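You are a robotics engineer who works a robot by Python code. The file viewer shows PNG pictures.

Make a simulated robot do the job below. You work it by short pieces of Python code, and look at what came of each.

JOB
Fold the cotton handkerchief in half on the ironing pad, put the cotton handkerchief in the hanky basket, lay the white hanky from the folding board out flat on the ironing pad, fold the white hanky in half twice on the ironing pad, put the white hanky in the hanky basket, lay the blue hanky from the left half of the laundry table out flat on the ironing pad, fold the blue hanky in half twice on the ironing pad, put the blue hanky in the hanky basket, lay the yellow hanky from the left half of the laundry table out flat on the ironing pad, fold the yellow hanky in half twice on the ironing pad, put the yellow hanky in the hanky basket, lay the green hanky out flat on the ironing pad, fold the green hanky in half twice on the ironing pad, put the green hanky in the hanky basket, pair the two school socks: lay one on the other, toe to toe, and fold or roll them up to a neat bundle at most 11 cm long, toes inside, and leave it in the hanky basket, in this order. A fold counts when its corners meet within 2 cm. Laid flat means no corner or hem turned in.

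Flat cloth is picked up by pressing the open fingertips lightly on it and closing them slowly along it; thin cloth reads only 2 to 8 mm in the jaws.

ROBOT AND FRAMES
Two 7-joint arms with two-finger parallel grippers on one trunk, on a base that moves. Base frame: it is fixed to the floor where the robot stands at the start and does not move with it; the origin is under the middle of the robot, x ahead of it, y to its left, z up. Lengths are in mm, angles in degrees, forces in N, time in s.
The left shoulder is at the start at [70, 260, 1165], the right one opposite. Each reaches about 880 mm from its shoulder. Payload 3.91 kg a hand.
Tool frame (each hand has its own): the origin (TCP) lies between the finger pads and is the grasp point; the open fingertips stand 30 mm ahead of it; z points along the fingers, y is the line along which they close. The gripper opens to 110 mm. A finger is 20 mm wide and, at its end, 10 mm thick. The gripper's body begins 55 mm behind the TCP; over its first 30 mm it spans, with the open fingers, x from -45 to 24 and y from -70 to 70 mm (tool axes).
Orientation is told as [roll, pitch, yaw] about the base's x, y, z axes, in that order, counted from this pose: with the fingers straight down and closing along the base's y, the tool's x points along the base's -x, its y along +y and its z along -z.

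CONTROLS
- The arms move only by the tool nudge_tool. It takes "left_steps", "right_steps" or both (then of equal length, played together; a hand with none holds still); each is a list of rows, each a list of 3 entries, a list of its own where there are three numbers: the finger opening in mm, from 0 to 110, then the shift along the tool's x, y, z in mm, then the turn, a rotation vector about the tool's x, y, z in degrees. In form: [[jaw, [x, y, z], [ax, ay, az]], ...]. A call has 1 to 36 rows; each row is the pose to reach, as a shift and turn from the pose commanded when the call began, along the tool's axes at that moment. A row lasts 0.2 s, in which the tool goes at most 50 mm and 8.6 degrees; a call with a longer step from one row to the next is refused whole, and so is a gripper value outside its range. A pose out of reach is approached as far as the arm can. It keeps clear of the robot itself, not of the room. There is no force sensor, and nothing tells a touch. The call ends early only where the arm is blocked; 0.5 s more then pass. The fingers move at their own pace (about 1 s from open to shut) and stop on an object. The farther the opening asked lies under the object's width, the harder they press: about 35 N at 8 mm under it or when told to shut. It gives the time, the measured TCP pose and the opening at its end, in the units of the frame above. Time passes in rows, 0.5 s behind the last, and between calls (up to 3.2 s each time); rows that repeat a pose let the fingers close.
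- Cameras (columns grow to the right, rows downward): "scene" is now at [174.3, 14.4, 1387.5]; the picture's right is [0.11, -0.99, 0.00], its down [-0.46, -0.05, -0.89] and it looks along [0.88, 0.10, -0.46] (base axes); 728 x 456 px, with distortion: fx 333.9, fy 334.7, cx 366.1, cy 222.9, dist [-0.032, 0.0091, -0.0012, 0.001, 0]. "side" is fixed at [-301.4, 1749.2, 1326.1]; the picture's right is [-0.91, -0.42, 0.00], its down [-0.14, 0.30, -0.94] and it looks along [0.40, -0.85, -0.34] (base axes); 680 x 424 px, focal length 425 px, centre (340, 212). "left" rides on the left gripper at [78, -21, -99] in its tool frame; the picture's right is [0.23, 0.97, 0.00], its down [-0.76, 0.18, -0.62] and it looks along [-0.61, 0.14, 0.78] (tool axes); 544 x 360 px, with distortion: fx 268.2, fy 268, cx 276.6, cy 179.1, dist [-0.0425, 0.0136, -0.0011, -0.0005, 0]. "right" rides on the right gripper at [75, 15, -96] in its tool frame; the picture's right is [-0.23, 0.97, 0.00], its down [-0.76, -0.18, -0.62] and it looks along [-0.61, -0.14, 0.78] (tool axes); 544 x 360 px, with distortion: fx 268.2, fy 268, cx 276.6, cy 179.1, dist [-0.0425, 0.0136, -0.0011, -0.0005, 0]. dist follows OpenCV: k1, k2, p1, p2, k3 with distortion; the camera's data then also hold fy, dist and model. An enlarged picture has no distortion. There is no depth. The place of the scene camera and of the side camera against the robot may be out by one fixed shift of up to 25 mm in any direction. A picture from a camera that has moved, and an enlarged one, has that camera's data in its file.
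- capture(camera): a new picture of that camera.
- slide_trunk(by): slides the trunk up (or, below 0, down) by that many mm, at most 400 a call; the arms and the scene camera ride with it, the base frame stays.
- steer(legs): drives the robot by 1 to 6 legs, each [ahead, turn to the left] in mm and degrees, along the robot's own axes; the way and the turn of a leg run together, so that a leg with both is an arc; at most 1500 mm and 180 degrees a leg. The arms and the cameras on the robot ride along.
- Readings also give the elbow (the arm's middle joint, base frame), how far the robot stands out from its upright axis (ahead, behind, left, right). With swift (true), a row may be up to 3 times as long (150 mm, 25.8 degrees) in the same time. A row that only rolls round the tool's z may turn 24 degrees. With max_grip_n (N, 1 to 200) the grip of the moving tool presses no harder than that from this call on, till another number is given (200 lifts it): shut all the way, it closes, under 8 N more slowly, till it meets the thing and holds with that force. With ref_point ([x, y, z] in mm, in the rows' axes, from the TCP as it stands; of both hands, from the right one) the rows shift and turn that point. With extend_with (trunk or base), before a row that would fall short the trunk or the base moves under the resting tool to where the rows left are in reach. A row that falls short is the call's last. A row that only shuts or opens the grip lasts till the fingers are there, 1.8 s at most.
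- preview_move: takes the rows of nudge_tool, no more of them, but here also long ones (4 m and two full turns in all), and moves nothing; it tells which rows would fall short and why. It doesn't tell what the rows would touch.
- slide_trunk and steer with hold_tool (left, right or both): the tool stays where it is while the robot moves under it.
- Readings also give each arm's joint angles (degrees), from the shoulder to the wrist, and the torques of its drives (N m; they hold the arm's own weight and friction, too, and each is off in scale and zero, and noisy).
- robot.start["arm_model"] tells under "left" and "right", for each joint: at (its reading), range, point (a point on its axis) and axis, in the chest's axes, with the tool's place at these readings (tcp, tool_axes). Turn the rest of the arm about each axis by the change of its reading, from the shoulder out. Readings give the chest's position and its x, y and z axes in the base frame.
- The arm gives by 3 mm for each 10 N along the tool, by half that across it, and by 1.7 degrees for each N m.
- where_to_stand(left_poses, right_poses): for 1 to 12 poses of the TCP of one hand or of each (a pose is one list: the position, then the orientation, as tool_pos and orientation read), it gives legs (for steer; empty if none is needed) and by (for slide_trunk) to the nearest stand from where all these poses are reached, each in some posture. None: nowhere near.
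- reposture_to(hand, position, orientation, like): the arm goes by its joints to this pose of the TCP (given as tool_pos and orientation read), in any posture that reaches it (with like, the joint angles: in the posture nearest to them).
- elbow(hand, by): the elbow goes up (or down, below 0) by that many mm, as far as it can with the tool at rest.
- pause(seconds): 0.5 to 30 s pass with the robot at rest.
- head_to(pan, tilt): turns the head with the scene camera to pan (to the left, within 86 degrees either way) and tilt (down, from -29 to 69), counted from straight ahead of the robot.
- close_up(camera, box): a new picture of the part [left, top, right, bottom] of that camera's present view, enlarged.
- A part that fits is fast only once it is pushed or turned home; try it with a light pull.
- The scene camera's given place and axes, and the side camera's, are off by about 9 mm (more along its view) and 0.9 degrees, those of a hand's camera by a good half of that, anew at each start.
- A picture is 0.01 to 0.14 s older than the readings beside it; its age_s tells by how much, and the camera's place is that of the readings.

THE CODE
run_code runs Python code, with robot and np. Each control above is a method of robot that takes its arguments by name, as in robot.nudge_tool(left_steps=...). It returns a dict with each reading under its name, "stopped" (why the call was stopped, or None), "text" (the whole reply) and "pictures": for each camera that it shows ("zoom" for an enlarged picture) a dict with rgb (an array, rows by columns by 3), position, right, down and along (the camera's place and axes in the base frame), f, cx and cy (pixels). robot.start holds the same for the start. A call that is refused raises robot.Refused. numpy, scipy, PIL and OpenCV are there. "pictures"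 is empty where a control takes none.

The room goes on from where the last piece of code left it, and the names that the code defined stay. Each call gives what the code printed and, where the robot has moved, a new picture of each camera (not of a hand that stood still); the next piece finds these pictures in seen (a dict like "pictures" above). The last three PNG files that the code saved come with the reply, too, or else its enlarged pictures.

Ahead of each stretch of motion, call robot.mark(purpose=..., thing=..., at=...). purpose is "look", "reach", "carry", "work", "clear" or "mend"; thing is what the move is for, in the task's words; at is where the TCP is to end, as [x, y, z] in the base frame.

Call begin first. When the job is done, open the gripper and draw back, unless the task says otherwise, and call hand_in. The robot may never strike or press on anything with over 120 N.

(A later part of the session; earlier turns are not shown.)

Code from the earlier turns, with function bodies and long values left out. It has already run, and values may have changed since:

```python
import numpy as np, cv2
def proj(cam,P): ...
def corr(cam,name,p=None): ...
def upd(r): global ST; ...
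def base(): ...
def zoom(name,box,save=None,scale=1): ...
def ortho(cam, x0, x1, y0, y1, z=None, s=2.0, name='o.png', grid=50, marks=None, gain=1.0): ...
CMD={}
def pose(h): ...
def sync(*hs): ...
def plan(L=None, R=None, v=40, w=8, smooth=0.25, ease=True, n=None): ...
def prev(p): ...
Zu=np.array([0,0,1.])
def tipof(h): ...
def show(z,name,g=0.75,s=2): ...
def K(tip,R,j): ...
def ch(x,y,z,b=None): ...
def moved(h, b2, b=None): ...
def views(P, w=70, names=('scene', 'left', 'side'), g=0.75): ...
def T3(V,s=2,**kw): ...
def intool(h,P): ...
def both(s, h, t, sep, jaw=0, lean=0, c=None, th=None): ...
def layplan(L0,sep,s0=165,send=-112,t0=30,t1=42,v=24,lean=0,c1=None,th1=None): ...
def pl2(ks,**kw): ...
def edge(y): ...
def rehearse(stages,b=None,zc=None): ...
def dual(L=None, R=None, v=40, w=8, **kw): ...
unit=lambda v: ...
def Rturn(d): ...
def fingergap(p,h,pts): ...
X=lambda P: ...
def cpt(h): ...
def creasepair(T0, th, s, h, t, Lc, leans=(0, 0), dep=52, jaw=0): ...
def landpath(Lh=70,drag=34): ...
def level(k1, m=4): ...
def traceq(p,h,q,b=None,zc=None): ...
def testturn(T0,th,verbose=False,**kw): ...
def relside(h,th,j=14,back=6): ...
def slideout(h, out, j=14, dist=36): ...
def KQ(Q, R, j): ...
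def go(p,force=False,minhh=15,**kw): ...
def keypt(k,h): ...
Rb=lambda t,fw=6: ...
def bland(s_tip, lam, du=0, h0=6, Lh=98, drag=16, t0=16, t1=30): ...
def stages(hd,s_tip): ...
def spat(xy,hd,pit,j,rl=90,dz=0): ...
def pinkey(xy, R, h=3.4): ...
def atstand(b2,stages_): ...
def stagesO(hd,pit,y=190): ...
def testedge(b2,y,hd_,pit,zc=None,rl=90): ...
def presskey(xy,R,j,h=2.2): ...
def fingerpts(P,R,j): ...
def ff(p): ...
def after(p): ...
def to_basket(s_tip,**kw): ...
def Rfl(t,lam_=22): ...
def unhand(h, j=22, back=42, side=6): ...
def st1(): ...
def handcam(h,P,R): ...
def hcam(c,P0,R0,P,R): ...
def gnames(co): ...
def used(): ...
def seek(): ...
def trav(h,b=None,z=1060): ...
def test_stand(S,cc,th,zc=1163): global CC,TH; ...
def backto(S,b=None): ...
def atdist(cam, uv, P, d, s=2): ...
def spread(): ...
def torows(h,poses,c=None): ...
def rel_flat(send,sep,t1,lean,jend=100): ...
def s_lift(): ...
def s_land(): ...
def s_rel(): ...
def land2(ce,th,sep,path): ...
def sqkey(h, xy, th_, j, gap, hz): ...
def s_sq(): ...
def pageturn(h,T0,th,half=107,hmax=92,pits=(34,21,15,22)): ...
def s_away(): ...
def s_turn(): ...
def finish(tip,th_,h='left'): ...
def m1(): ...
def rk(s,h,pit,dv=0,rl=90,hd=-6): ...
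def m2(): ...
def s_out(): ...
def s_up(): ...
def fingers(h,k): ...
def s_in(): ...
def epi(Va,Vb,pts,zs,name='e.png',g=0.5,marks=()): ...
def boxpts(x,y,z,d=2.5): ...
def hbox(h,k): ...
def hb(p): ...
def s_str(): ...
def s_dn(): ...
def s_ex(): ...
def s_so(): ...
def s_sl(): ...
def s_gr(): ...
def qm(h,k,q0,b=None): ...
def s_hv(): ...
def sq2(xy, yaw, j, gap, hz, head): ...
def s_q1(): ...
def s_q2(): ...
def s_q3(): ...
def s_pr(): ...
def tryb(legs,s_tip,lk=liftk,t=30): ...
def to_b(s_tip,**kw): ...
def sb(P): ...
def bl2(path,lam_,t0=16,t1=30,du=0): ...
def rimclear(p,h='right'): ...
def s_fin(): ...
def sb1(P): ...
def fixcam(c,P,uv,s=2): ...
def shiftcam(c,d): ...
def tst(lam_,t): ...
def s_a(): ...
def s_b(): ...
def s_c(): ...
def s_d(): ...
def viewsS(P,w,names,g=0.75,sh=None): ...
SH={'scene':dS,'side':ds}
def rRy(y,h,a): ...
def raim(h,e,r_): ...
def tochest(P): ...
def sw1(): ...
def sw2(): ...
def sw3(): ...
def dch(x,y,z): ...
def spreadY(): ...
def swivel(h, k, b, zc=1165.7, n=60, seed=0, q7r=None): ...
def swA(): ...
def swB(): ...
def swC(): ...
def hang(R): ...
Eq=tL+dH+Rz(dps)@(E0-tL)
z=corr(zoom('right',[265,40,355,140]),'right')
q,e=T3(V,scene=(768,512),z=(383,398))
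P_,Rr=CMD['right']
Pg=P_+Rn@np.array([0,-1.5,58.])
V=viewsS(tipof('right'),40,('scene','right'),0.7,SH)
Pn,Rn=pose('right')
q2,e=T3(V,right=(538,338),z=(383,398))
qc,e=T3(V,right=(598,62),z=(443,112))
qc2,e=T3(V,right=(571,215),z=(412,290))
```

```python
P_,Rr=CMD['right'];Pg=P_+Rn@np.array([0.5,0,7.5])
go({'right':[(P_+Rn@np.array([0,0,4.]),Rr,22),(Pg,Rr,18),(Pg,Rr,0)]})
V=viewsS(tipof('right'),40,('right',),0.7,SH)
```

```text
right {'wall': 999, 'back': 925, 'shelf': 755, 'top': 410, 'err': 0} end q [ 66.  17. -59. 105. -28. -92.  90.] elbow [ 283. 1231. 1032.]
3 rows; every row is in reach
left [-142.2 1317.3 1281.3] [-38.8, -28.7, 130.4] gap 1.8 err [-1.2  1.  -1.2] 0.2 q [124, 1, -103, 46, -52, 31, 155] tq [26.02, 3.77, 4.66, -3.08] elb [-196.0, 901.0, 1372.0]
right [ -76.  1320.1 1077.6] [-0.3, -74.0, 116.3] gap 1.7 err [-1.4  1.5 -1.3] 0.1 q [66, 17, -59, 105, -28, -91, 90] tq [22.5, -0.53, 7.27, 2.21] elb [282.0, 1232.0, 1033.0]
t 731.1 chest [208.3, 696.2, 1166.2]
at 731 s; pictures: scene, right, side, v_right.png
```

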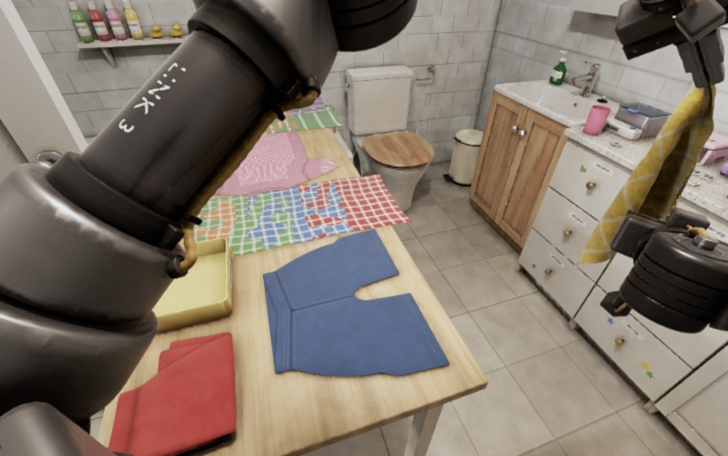

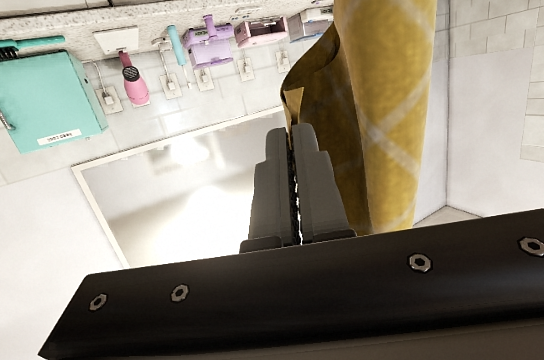

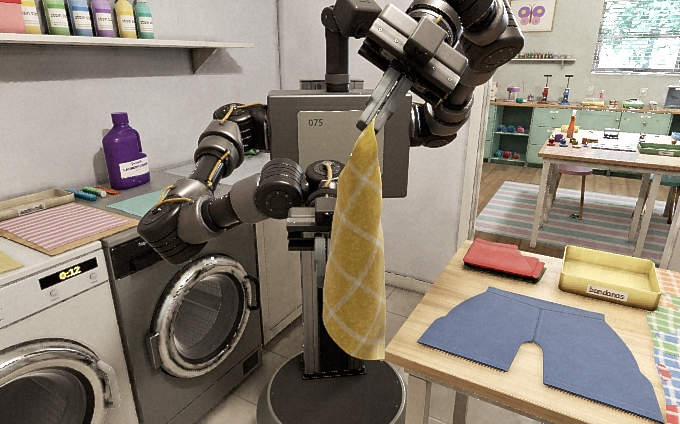

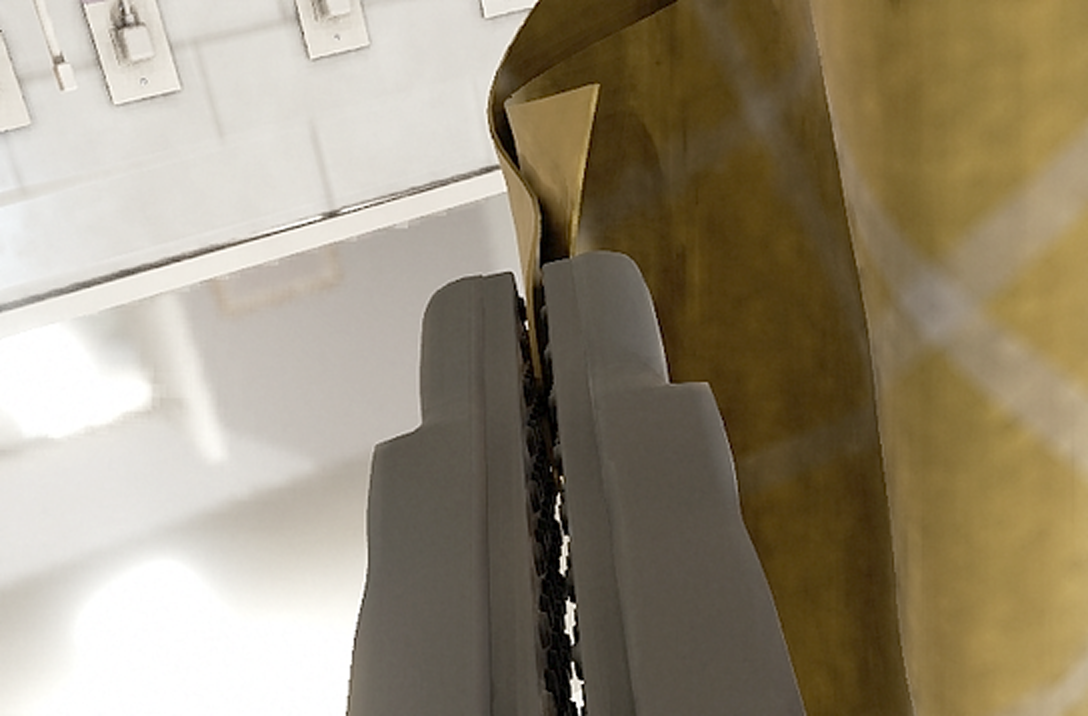

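```python
S_=np.array([205,85,7.]);cc_=ch(600,-42,0);th_=base()[2]-9
kc=both(0,350,32,224,c=cc_,th=th_)
def sp(): return plan(L=[K(ch(685,5,1250),rRy(-48,-42,41),0),kc[0]],R=[K(ch(645,-140,1112),rRy(38,18,55),0),kc[1]],v=26,w=7)
p=sp();print([round(np.linalg.norm(a[0]+30*a[1][:,2]-b[0]-30*b[1][:,2])) for a,b in zip(p['left'],p['right'])],hb(p))
rehearse([('spread',sp)])
robot.mark(purpose='work',thing='yellow hanky: spread it',at=[float(x) for x in kc[0][0].round(0)])
go(p)
V=viewsS(cc_+Zu*1080,170,('scene','side'),0.75,SH)
```

```text
nearest at end [-142. 1214. 1299.] [ -18. 1266. 1299.]
[195, 192, 191, 191, 193, 196, 198, 199, 197, 196, 196, 198, 202, 208, 215, 221, 224] [127, 127, 124, 125, 133, 138, 140, 140, 138, 127, 116, 109, 108, 111, 119, 129, 134]
spread 17 rows, hh 117
left {'wall': 999, 'back': 999, 'shelf': 999, 'top': 876, 'err': 0} end q [ 147.    5. -130.   93.  -46.   24.   81.] elbow [-175.  803. 1473.]
right {'wall': 999, 'back': 924, 'shelf': 757, 'top': 397, 'err': 123} end q [  54.    2.  -21.  117.    7. -115.  -68.] elbow [ 219. 1168.  969.]
   left margin [23, 25, 17, 46, 32, 84, 19] err 0.4
   right margin [108, 0, 95, 27, 44, 0, 89] err 122.6
left {'wall': 999, 'back': 999, 'shelf': 999, 'top': 876, 'err': 0} end q [ 147.    5. -130.   93.  -46.   24.   81.] elbow [-175.  803. 1473.]
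right {'wall': 999, 'back': 924, 'shelf': 757, 'top': 397, 'err': 123} end q [  54.    2.  -21.  117.    7. -115.  -68.] elbow [ 219. 1168.  969.]
17 rows; right hand would fall short: row 6, 7, 8, 9, 10, 11, 12, 13, 14, 15, 16, 17 (row 6: the arm would meet the robot's body; short by 13.0 mm and 6.0 degrees; another posture of the arm reaches the last pose; with extend_with the robot looks for a place from which the rows are in reach)
Traceback (most recent call last):
  File "code485", line 7, in <module>
    go(p)
    ~~^^^
  File "code243", line 9, in go
    return _go(p,force,**kw)
  File "code51", line 24, in go
    raise RuntimeError('not played')
RuntimeError: not played
at 731 s; pictures: scene, side
```

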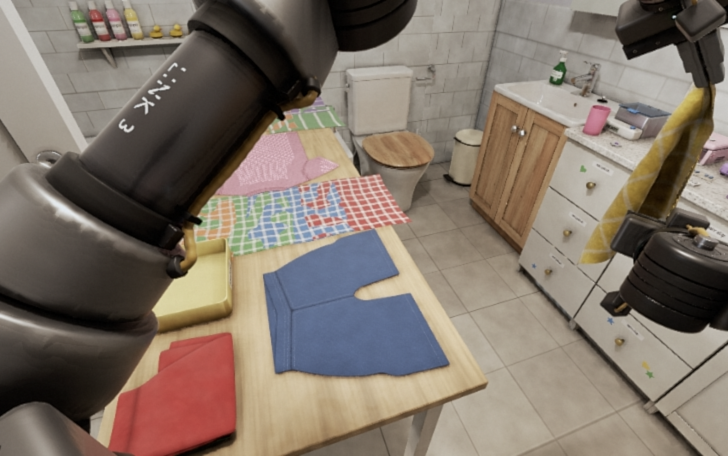

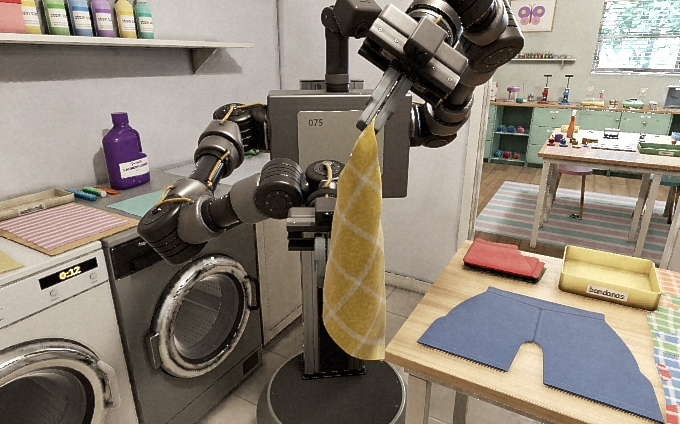

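```python
cc_=ch(625,-42,0);kc=both(0,325,32,224,c=cc_,th=th_)
def sp(): return plan(L=[K(ch(700,-25,1250),rRy(-25,-50,45),0),K(ch(675,15,1228),rRy(-52,-48,42),0),K(ch(655,50,1195),rRy(-78,-35,36),0),kc[0]],
   R=[K(ch(672,-128,1082),raim(26,-14,180),0),K(ch(640,-145,1102),raim(58,-20,180),0),K(ch(615,-152,1135),rRy(76,48,48),0),kc[1]],v=26,w=7.5)
p=sp();print([round(np.linalg.norm(a[0]+30*a[1][:,2]-b[0]-30*b[1][:,2])) for a,b in zip(p['left'],p['right'])],hb(p))
rehearse([('spread',sp)]);_=prev(p)
```

```text
nearest at end [-150. 1223. 1295.] [ -26. 1275. 1295.]
[196, 195, 195, 197, 198, 198, 199, 201, 204, 205, 206, 208, 212, 214, 215, 216, 218, 220, 223, 224] [130, 139, 147, 154, 162, 171, 178, 181, 186, 186, 185, 180, 174, 167, 157, 149, 142, 137, 135, 134]
spread 20 rows, hh 124
left {'wall': 999, 'back': 999, 'shelf': 999, 'top': 877, 'err': 0} end q [ 142.    4. -130.   89.  -47.   21.   79.] elbow [-186.  826. 1453.]
right {'wall': 999, 'back': 865, 'shelf': 672, 'top': 326, 'err': 0} end q [ 131.   17. -103.   96.  -84.    7.   86.] elbow [ 310. 1178. 1403.]
   left margin [28, 25, 17, 47, 32, 85, 19] err 0.5
   right margin [39, 40, 44, 29, 0, 28, 85] err 0.4
20 rows; every row is in reach
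at 731 s; pictures: scene, side
```

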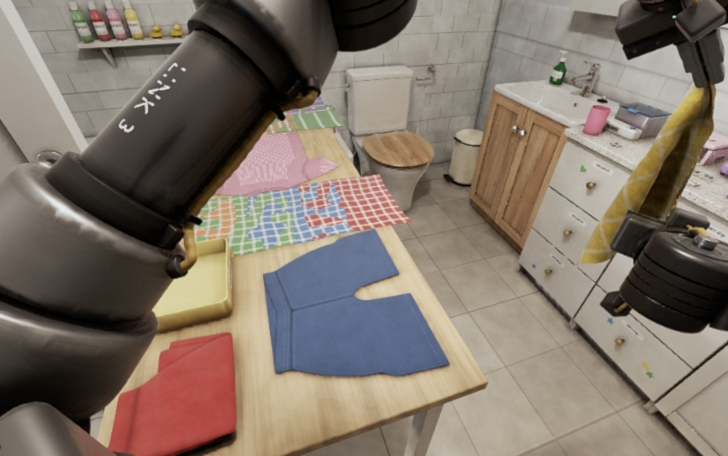

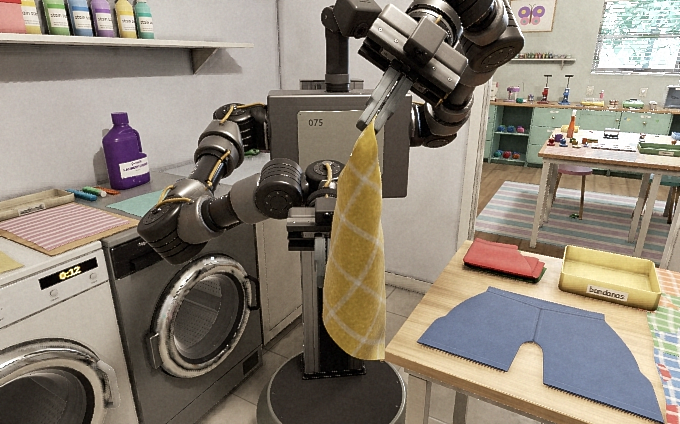

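```python
robot.mark(purpose='work',thing='yellow hanky: spread it',at=[float(x) for x in kc[0][0].round(0)])
go(p)
V=viewsS(cc_+Zu*1055,160,('scene','side'),0.75,SH)
```

```text
left {'wall': 999, 'back': 999, 'shelf': 999, 'top': 877, 'err': 0} end q [ 142.    4. -130.   89.  -47.   21.   79.] elbow [-186.  826. 1453.]
right {'wall': 999, 'back': 865, 'shelf': 672, 'top': 326, 'err': 0} end q [ 131.   17. -103.   96.  -84.    7.   86.] elbow [ 310. 1178. 1403.]
20 rows; every row is in reach
left [-185.4 1190.7 1190. ] [31.9, -0.2, 23.0] gap 1.8 err [-0.8  0.9 -0.4] 0.2 q [141, 5, -128, 88, -50, 20, 77] tq [21.51, 3.21, 5.09, -5.15] elb [-194.0, 828.0, 1446.0]
right [  20.5 1278.6 1190.2] [-32.2, 0.2, -157.0] gap 1.7 err [-1.1  1.1 -0.2] 0.3 q [131, 17, -103, 95, -84, 7, 85] tq [19.33, 0.29, 5.97, -4.31] elb [308.0, 1177.0, 1403.0]
t 735.8 chest [208.4, 696.1, 1165.1]
at 737 s; pictures: scene, right, left, side, v_scene.png, v_side.png
```

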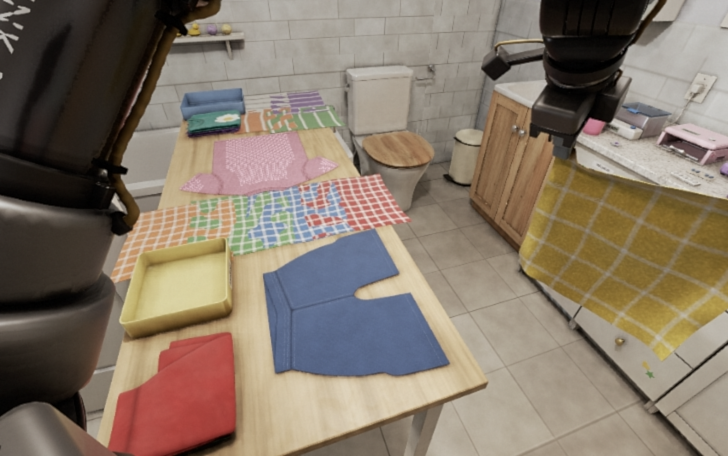

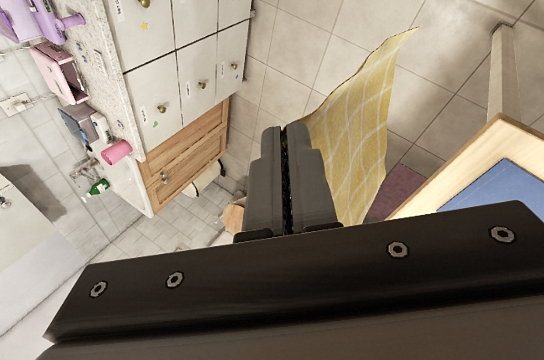

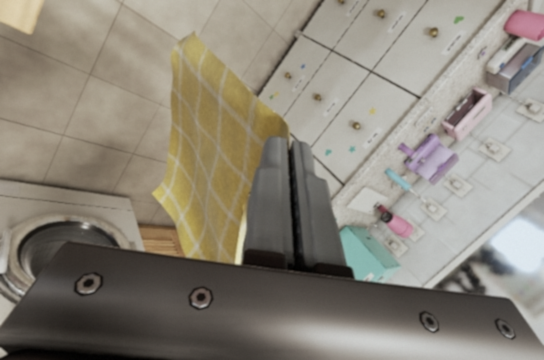

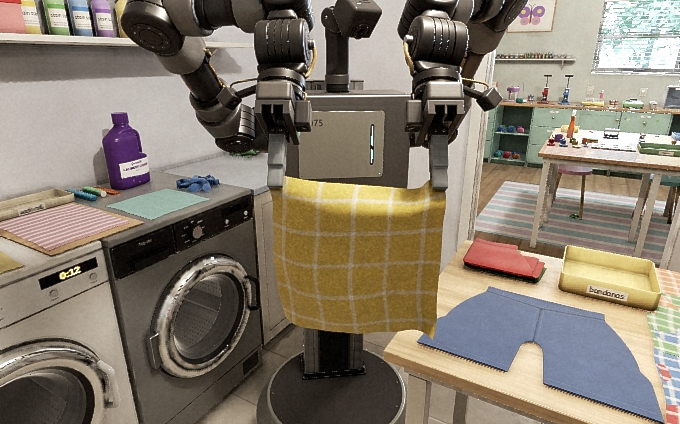

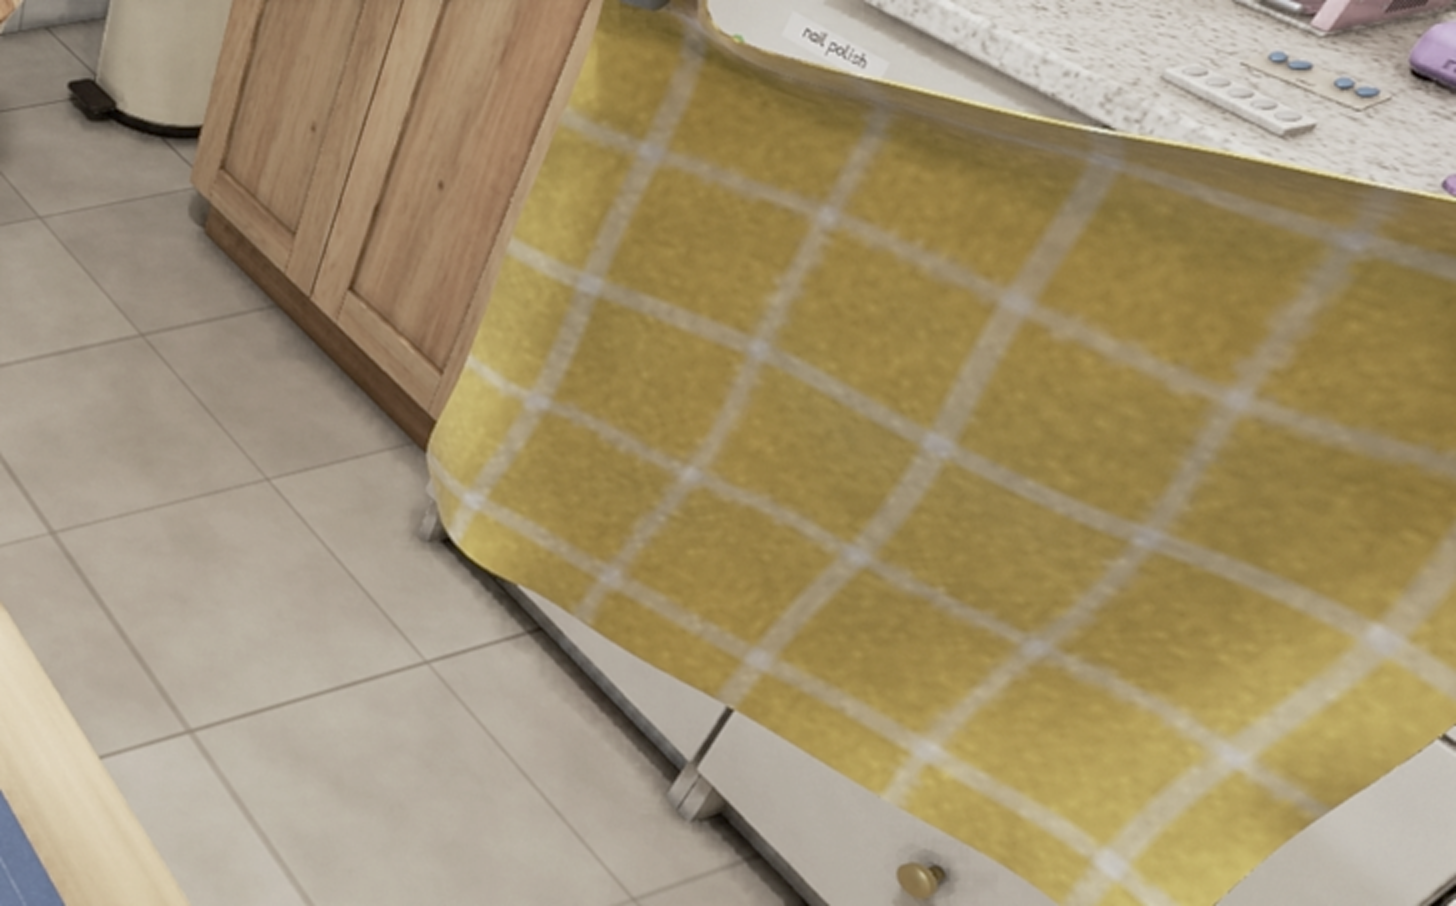

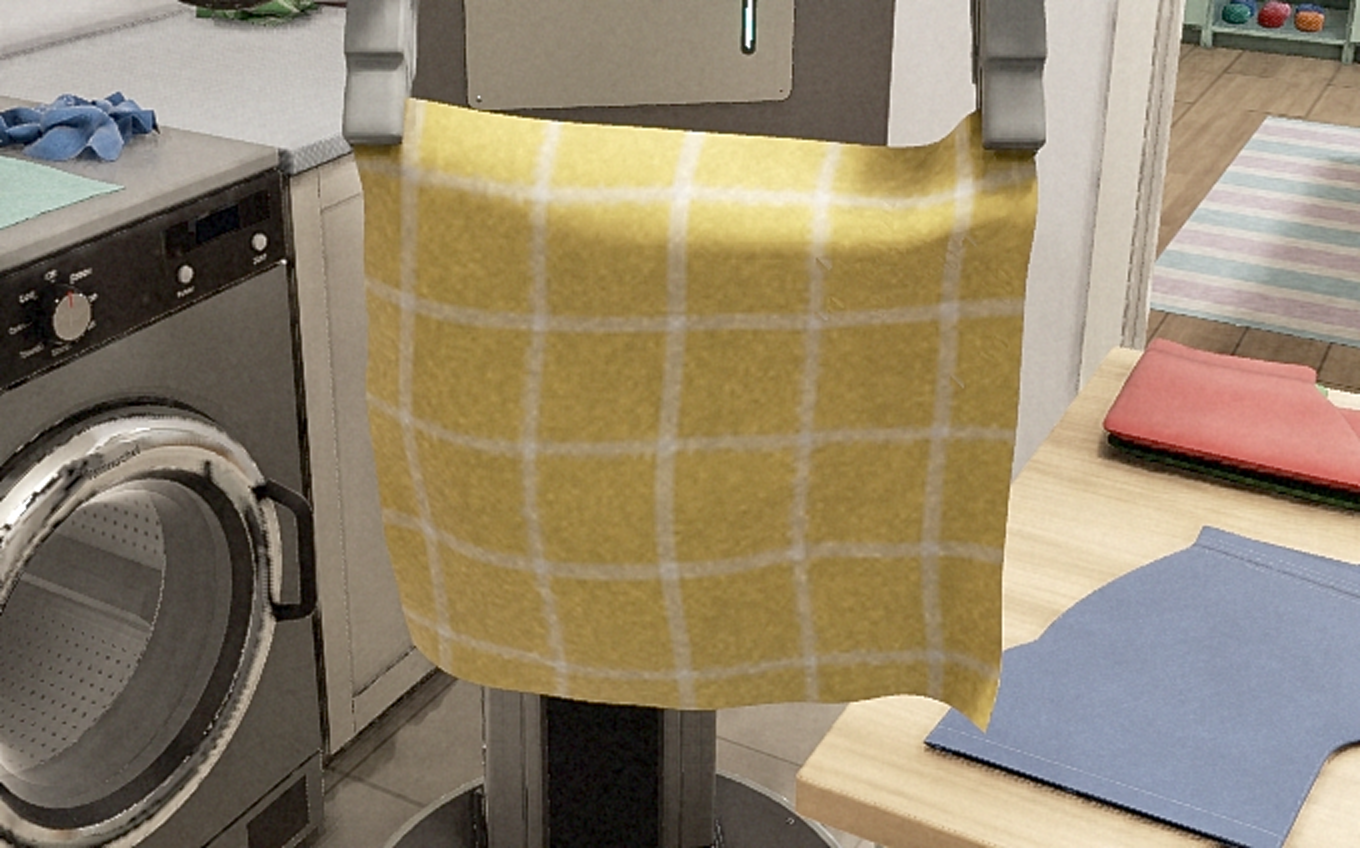

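```python
legs=backto(S_)
robot.mark(purpose='carry',thing='yellow hanky',at=[float(x) for x in moved('left',S_)[0].round(0)])
r=upd(robot.steer(legs=legs));sync();print(r['stopped'],base())
upd(robot.head_to(pan=0,tilt=38))
V=views((tipof('left')+tipof('right'))/2-Zu*130,170,('scene','side'))
print(tipof('left').round(0),tipof('right').round(0))
```

```text
None [206.3         89.4          6.87485837]
[ 838.  235. 1164.] [ 829.   11. 1164.]
at 745 s; pictures: scene, right, left, side, v_scene.png, v_side.png
```

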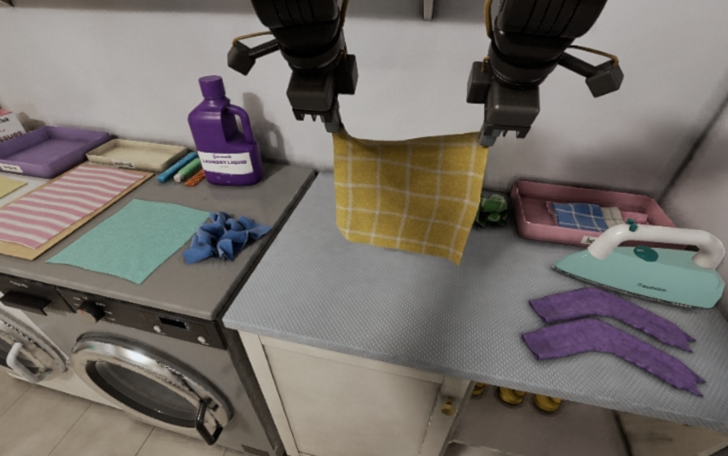

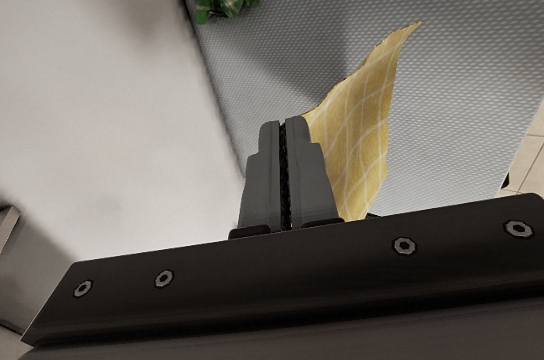

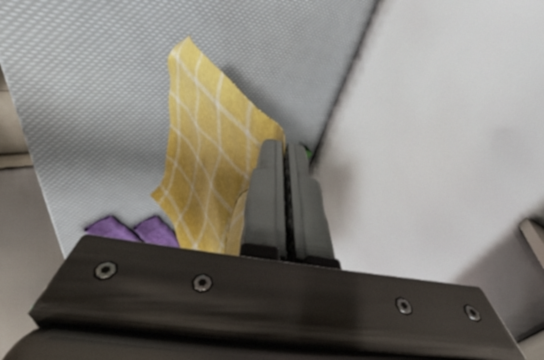

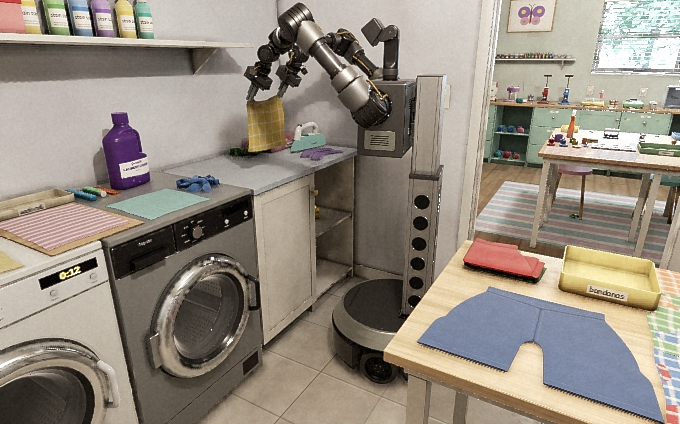

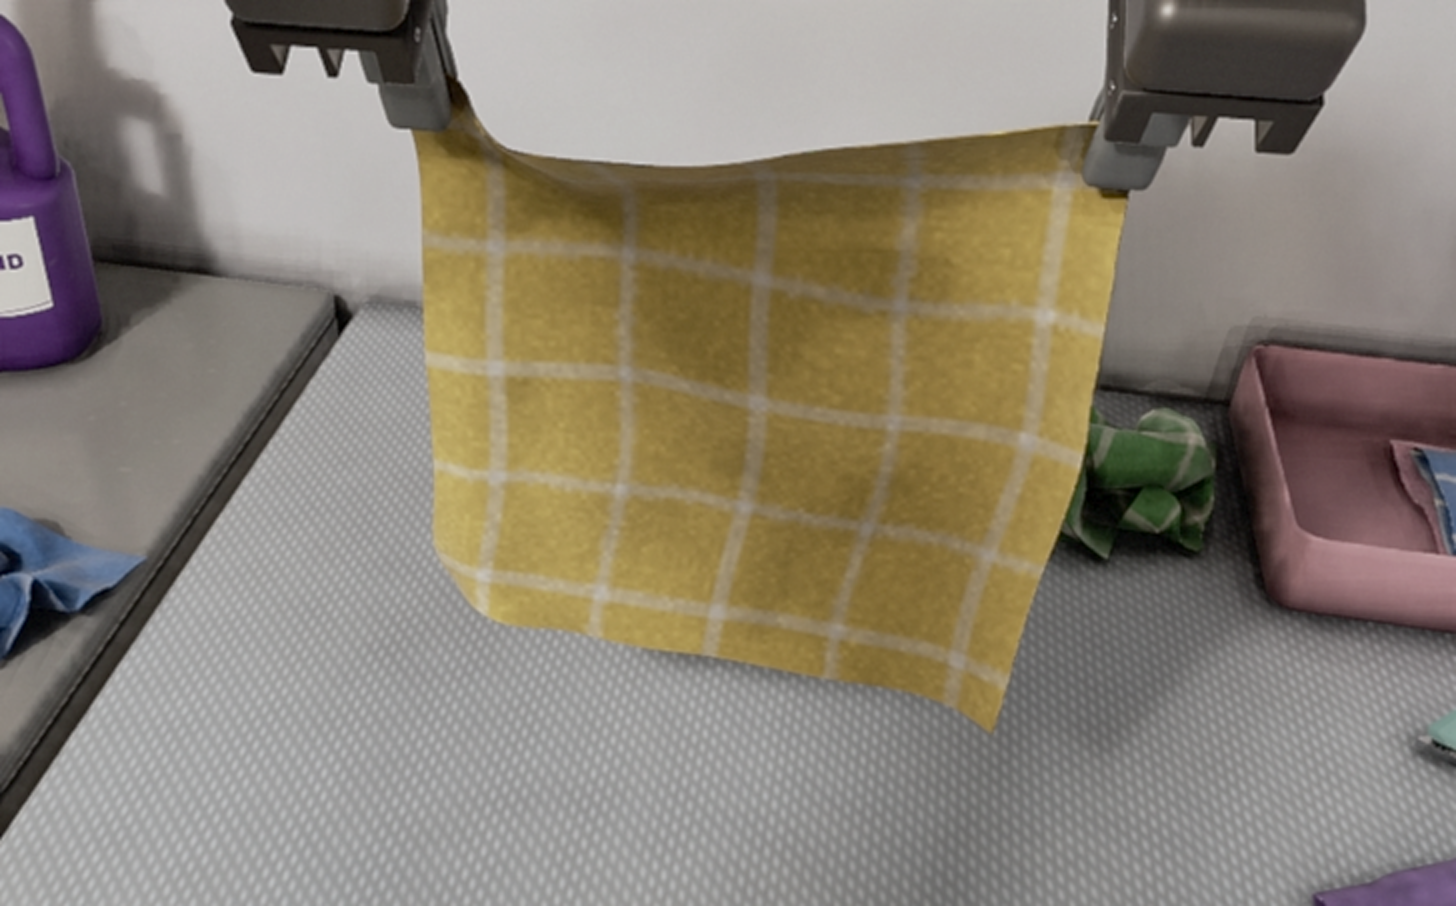

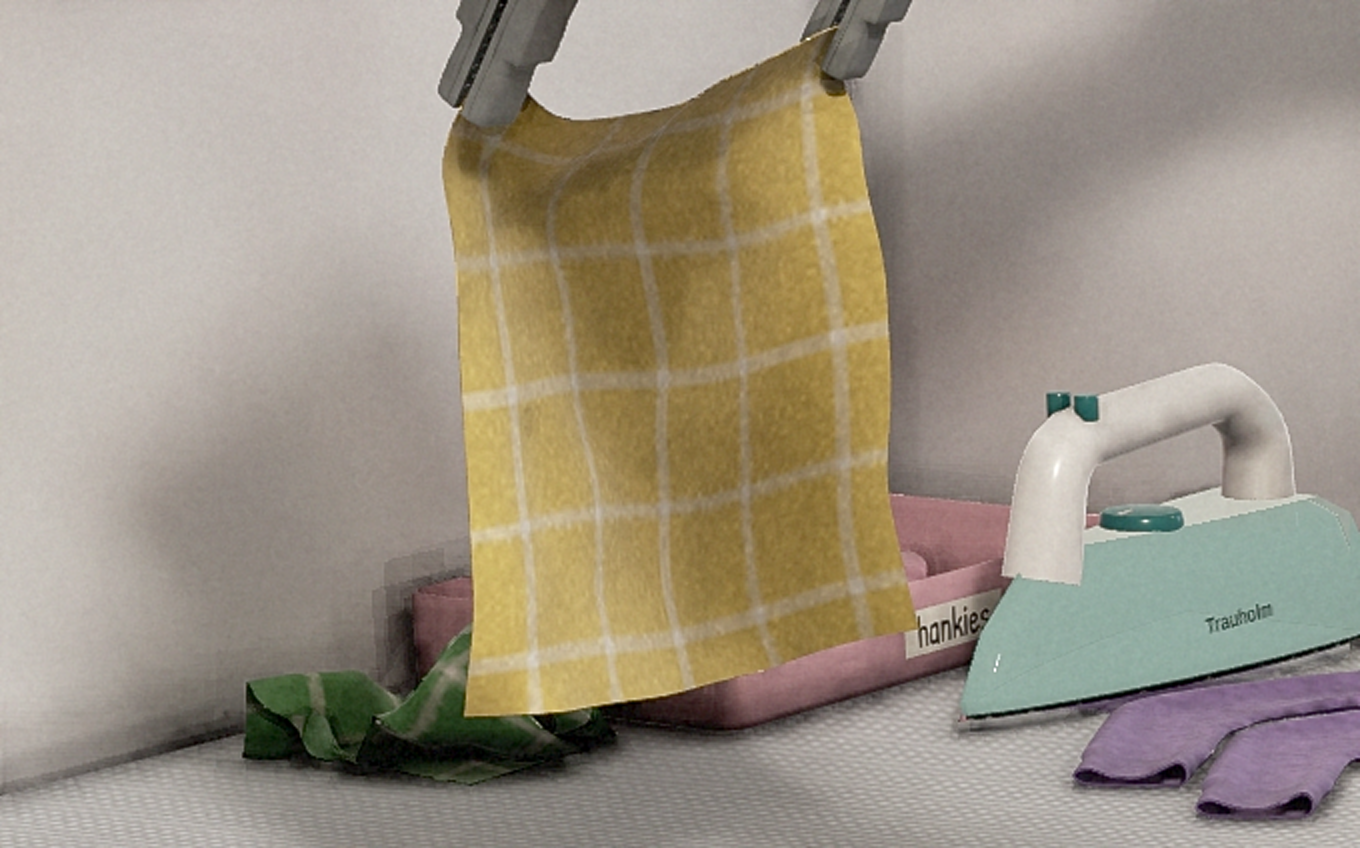

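```python
print(T3(V,scene=(992,732),side=(915,631)),T3(V,scene=(466,580),side=(465,716)),T3(V,scene=(712,655),side=(692,688)))
CC=np.array([816,140,0.]);TH=-2
kb=both(160,268,32,228)
def toStart(): return pl2([kb],v=24)
def lay(): return layplan(230,232,s0=160,send=-104,t0=32,t1=36,lean=5)
rehearse([('start',toStart),('lay',lay),('rel',lambda:rel_flat(-104,232,36,5))])
```

```text
(array([801. ,  11.4, 938.3]), [0.8, 0.8]) (array([863.7, 232.2, 938.1]), [1.5, 1.5]) (array([836.3, 122.4, 931.9]), [0.6, 0.6])
start 8 rows, hh 124
left {'wall': 707, 'back': 260, 'shelf': 129, 'top': 299, 'err': 0} end q [ 121.   -8. -141.   47.  -43.   34.   62.] elbow [ 581.  326. 1339.]
right {'wall': 250, 'back': 250, 'shelf': 123, 'top': 299, 'err': 0} end q [ 119.    7. -114.   58.  -72.    7.   61.] elbow [ 644. -136. 1338.]
   left margin [31, 15, 6, 45, 35, 81, 96] err 0.4
   right margin [40, 30, 33, 51, 1, 108, 89] err 0.4
lay 17 rows, hh 132
left {'wall': 721, 'back': 267, 'shelf': 142, 'top': 68, 'err': 0} end q [ 111.   10. -138.  125.  -40.  -41.   92.] elbow [ 595.  445. 1280.]
right {'wall': 249, 'back': 257, 'shelf': 137, 'top': 60, 'err': 0} end q [ 101.    5. -121.  130.  -82.  -40.  136.] elbow [ 680. -125. 1221.]
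   left margin [45, 18, 8, 19, 41, 74, 80] err 0.1
   right margin [52, 28, 26, 14, 2, 75, 36] err 0.3
rel 11 rows, hh 157
right {'wall': 214, 'back': 365, 'shelf': 242, 'top': 62, 'err': 0} end q [ 106.   19. -111.   89.  -71.   12.   79.] elbow [ 671. -214. 1258.]
left {'wall': 749, 'back': 377, 'shelf': 276, 'top': 73, 'err': 0} end q [ 116.    4. -138.   78.  -44.   31.   69.] elbow [ 593.  403. 1308.]
   right margin [64, 28, 25, 9, 1, 74, 32] err 0.3
   left margin [51, 27, 8, 16, 40, 74, 80] err 0.3
at 745 s; pictures: none, as the robot has not moved
```

```python
def layY():
    path=[(120,300,226),(192,262,228),(190,238,230),(160,223,231),(125,215,232),(80,196,232),(20,147,232),(-29,83,232),(-79,32,232),(-104,13,232)]
    ks=[both(s,h,32+4*max(0,i-2)/7,sp_,lean=5*max(0,i-2)/7) for i,(s,h,sp_) in enumerate(path)]
    return pl2(ks,v=22)
rehearse([('lay',layY)])
p=layY()
robot.mark(purpose='carry',thing='yellow hanky: lay it flat on the pad',at=[float(x) for x in p['left'][-1][0].round(0)])
go(p)
upd(robot.head_to(pan=0,tilt=42))
V=views(np.array([815,140,845.]),150,('scene','side'),g=0.7)
```

```text
lay 28 rows, hh 124
left {'wall': 705, 'back': 229, 'shelf': 118, 'top': 68, 'err': 2} end q [  99.   20. -118.  124.  -60.  -42.   89.] elbow [ 593.  500. 1208.]
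right {'wall': 248, 'back': 219, 'shelf': 109, 'top': 60, 'err': 0} end q [ 101.    6. -120.  130.  -83.  -40.  136.] elbow [ 681. -126. 1220.]
   left margin [31, 8, 0, 18, 23, 70, 83] err 1.5
   right margin [40, 25, 27, 14, 1, 75, 36] err 0.4
left {'wall': 705, 'back': 229, 'shelf': 118, 'top': 68, 'err': 2} end q [  99.   20. -118.  124.  -60.  -42.   89.] elbow [ 593.  500. 1208.]
right {'wall': 248, 'back': 219, 'shelf': 109, 'top': 60, 'err': 0} end q [ 101.    6. -120.  130.  -83.  -40.  136.] elbow [ 681. -126. 1220.]
28 rows; every row is in reach
left [698.6 262.8 877.1] [36.1, -4.1, -95.0] gap 1.7 err [-0.   0.  -0.1] 0.1 q [102, 18, -122, 125, -55, -42, 89] tq [21.54, 0.43, 6.79, 1.48] elb [594.0, 490.0, 1226.0]
right [690.6  25.9 876.8] [-36.0, -3.8, 90.9] gap 1.7 err [ 0.2  0.2 -0.4] 0.3 q [107, 1, -129, 130, -72, -39, 136] tq [18.96, 1.77, 4.17, -0.6] elb [670.0, -99.0, 1256.0]
t 751.1 chest [206.4, 89.0, 1164.6]
at 752 s; pictures: scene, right, left, side, v_scene.png, v_side.png
```

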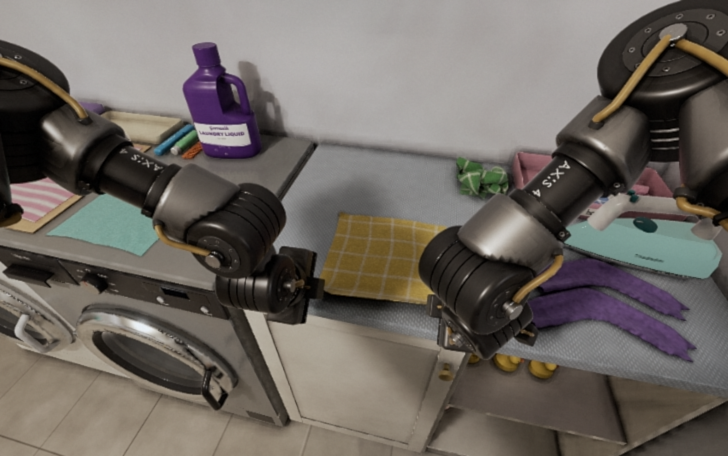

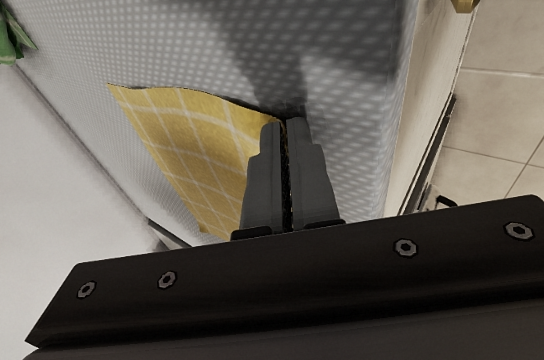

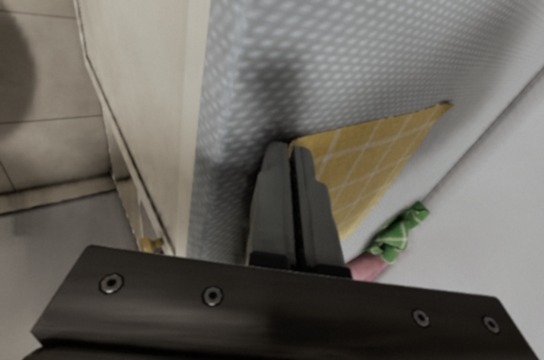

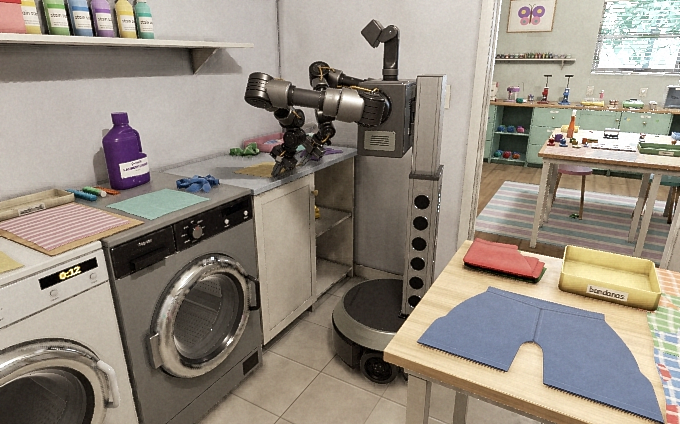

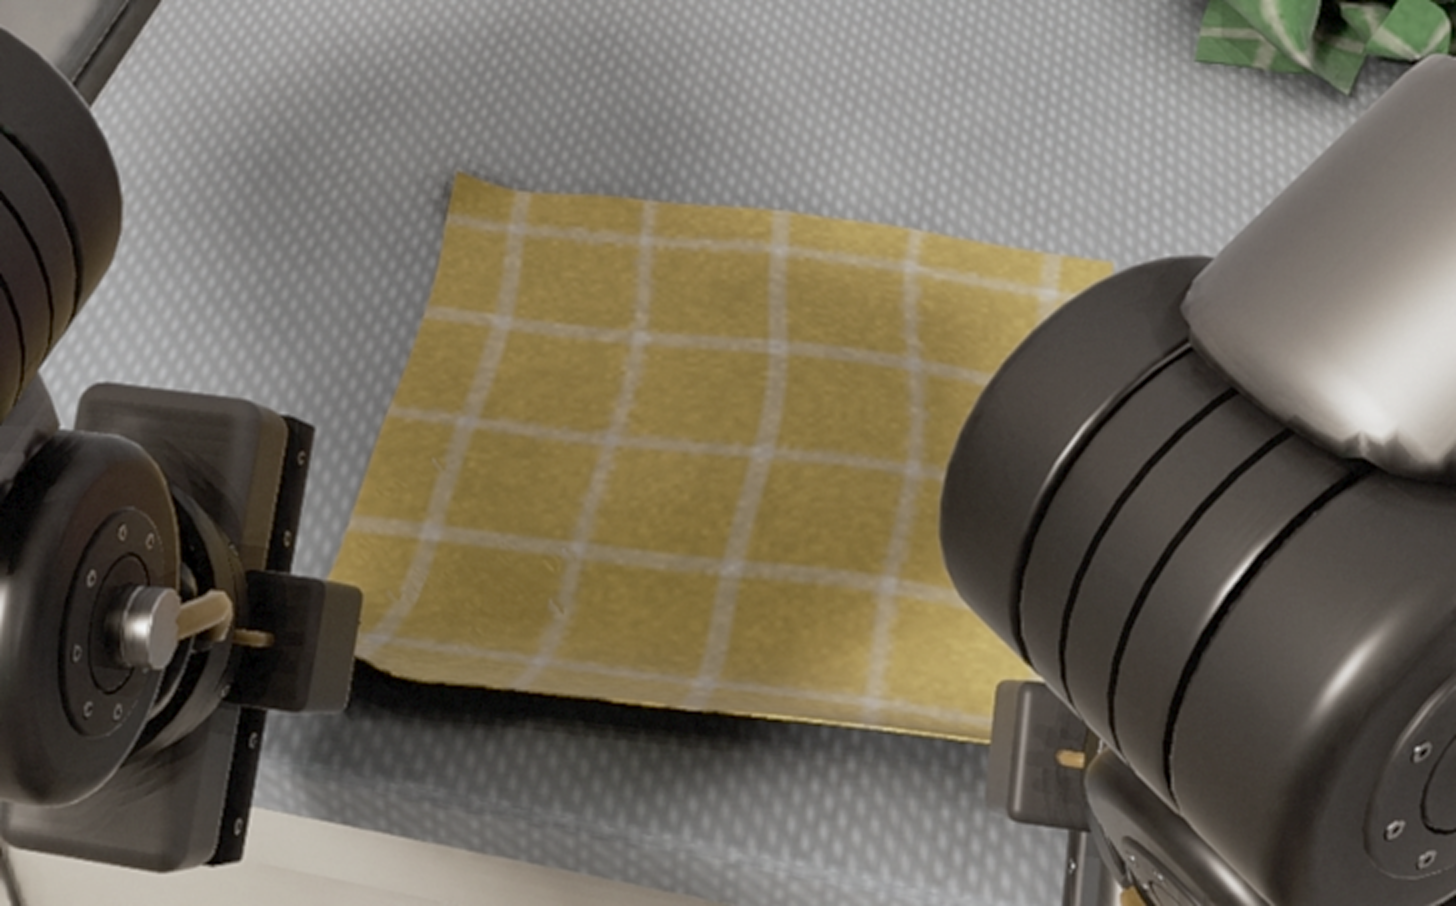

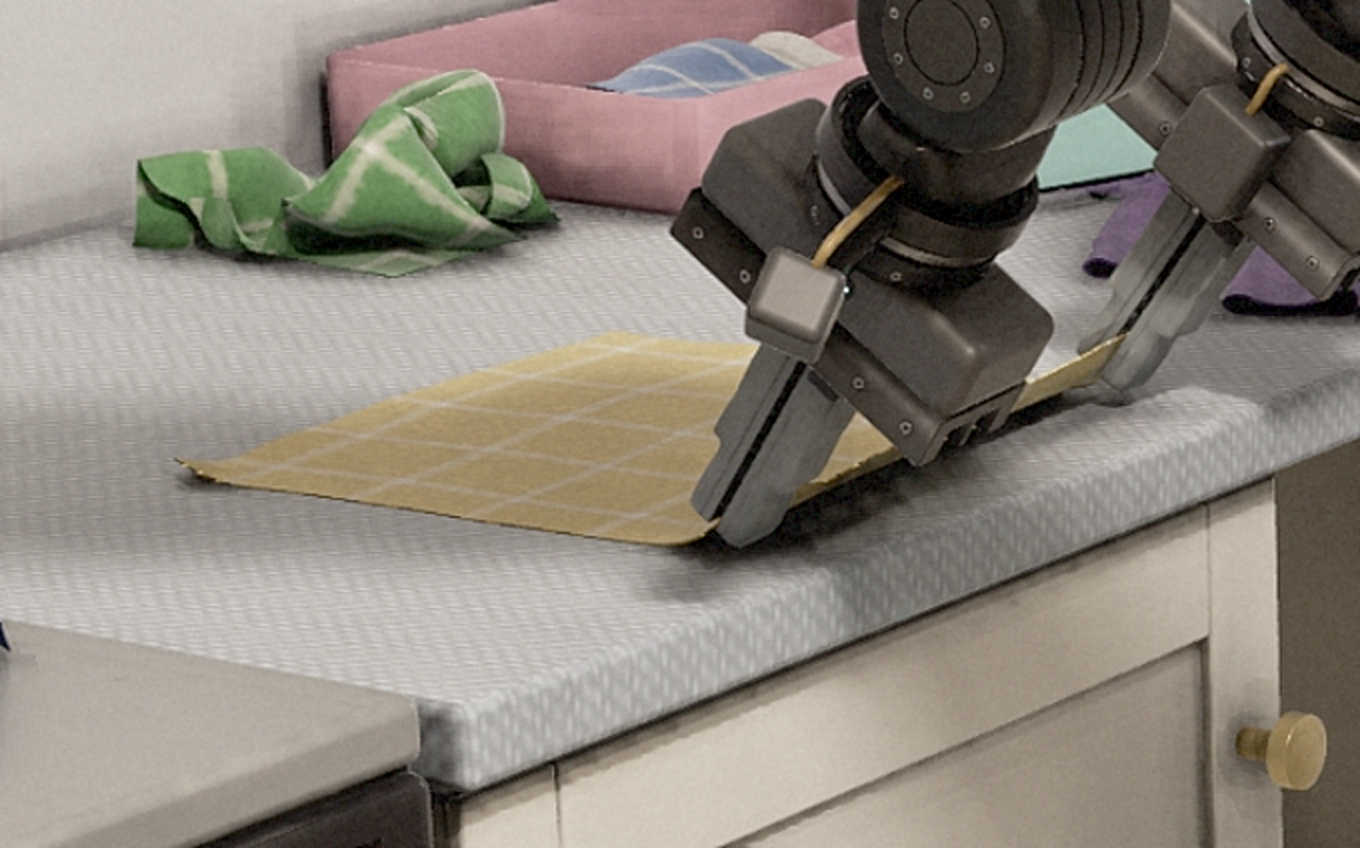

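```python
p=rel_flat(-104,232,36,5,76)
robot.mark(purpose='clear',thing='yellow hanky',at=[float(x) for x in p['left'][-1][0].round(0)])
go(p)
V=views(np.array([815,140,845.]),150,('scene','side'),g=0.7)
_=ortho(V['scene'],670,970,-10,290,z=842,s=3,name='o.png',gain=1.3)
```

```text
right {'wall': 228, 'back': 365, 'shelf': 248, 'top': 62, 'err': 0} end q [ 112.   17. -121.   91.  -61.   17.   83.] elbow [ 663. -202. 1288.]
left {'wall': 749, 'back': 377, 'shelf': 265, 'top': 73, 'err': 0} end q [ 109.    8. -122.   74.  -61.   24.   60.] elbow [ 601.  426. 1273.]
11 rows; every row is in reach
left [813.2 276.8 945.2] [4.0, -2.8, -92.2] gap 75.8 err [-0.5 -0.9  0.3] 0.2 q [109, 8, -122, 74, -62, 24, 60] tq [27.41, 1.2, 6.05, -2.23] elb [602.0, 425.0, 1273.0]
right [803.4   2.7 945.1] [-3.8, -3.2, 88.4] gap 75.7 err [-0.7 -0.1  0.2] 0.4 q [111, 17, -120, 91, -62, 17, 82] tq [22.6, -0.53, 5.64, -3.3] elb [664.0, -205.0, 1286.0]
t 754.9 chest [205.9, 88.9, 1165.3]
at 755 s; pictures: scene, right, left, side, v_scene.png, v_side.png, o.png
```

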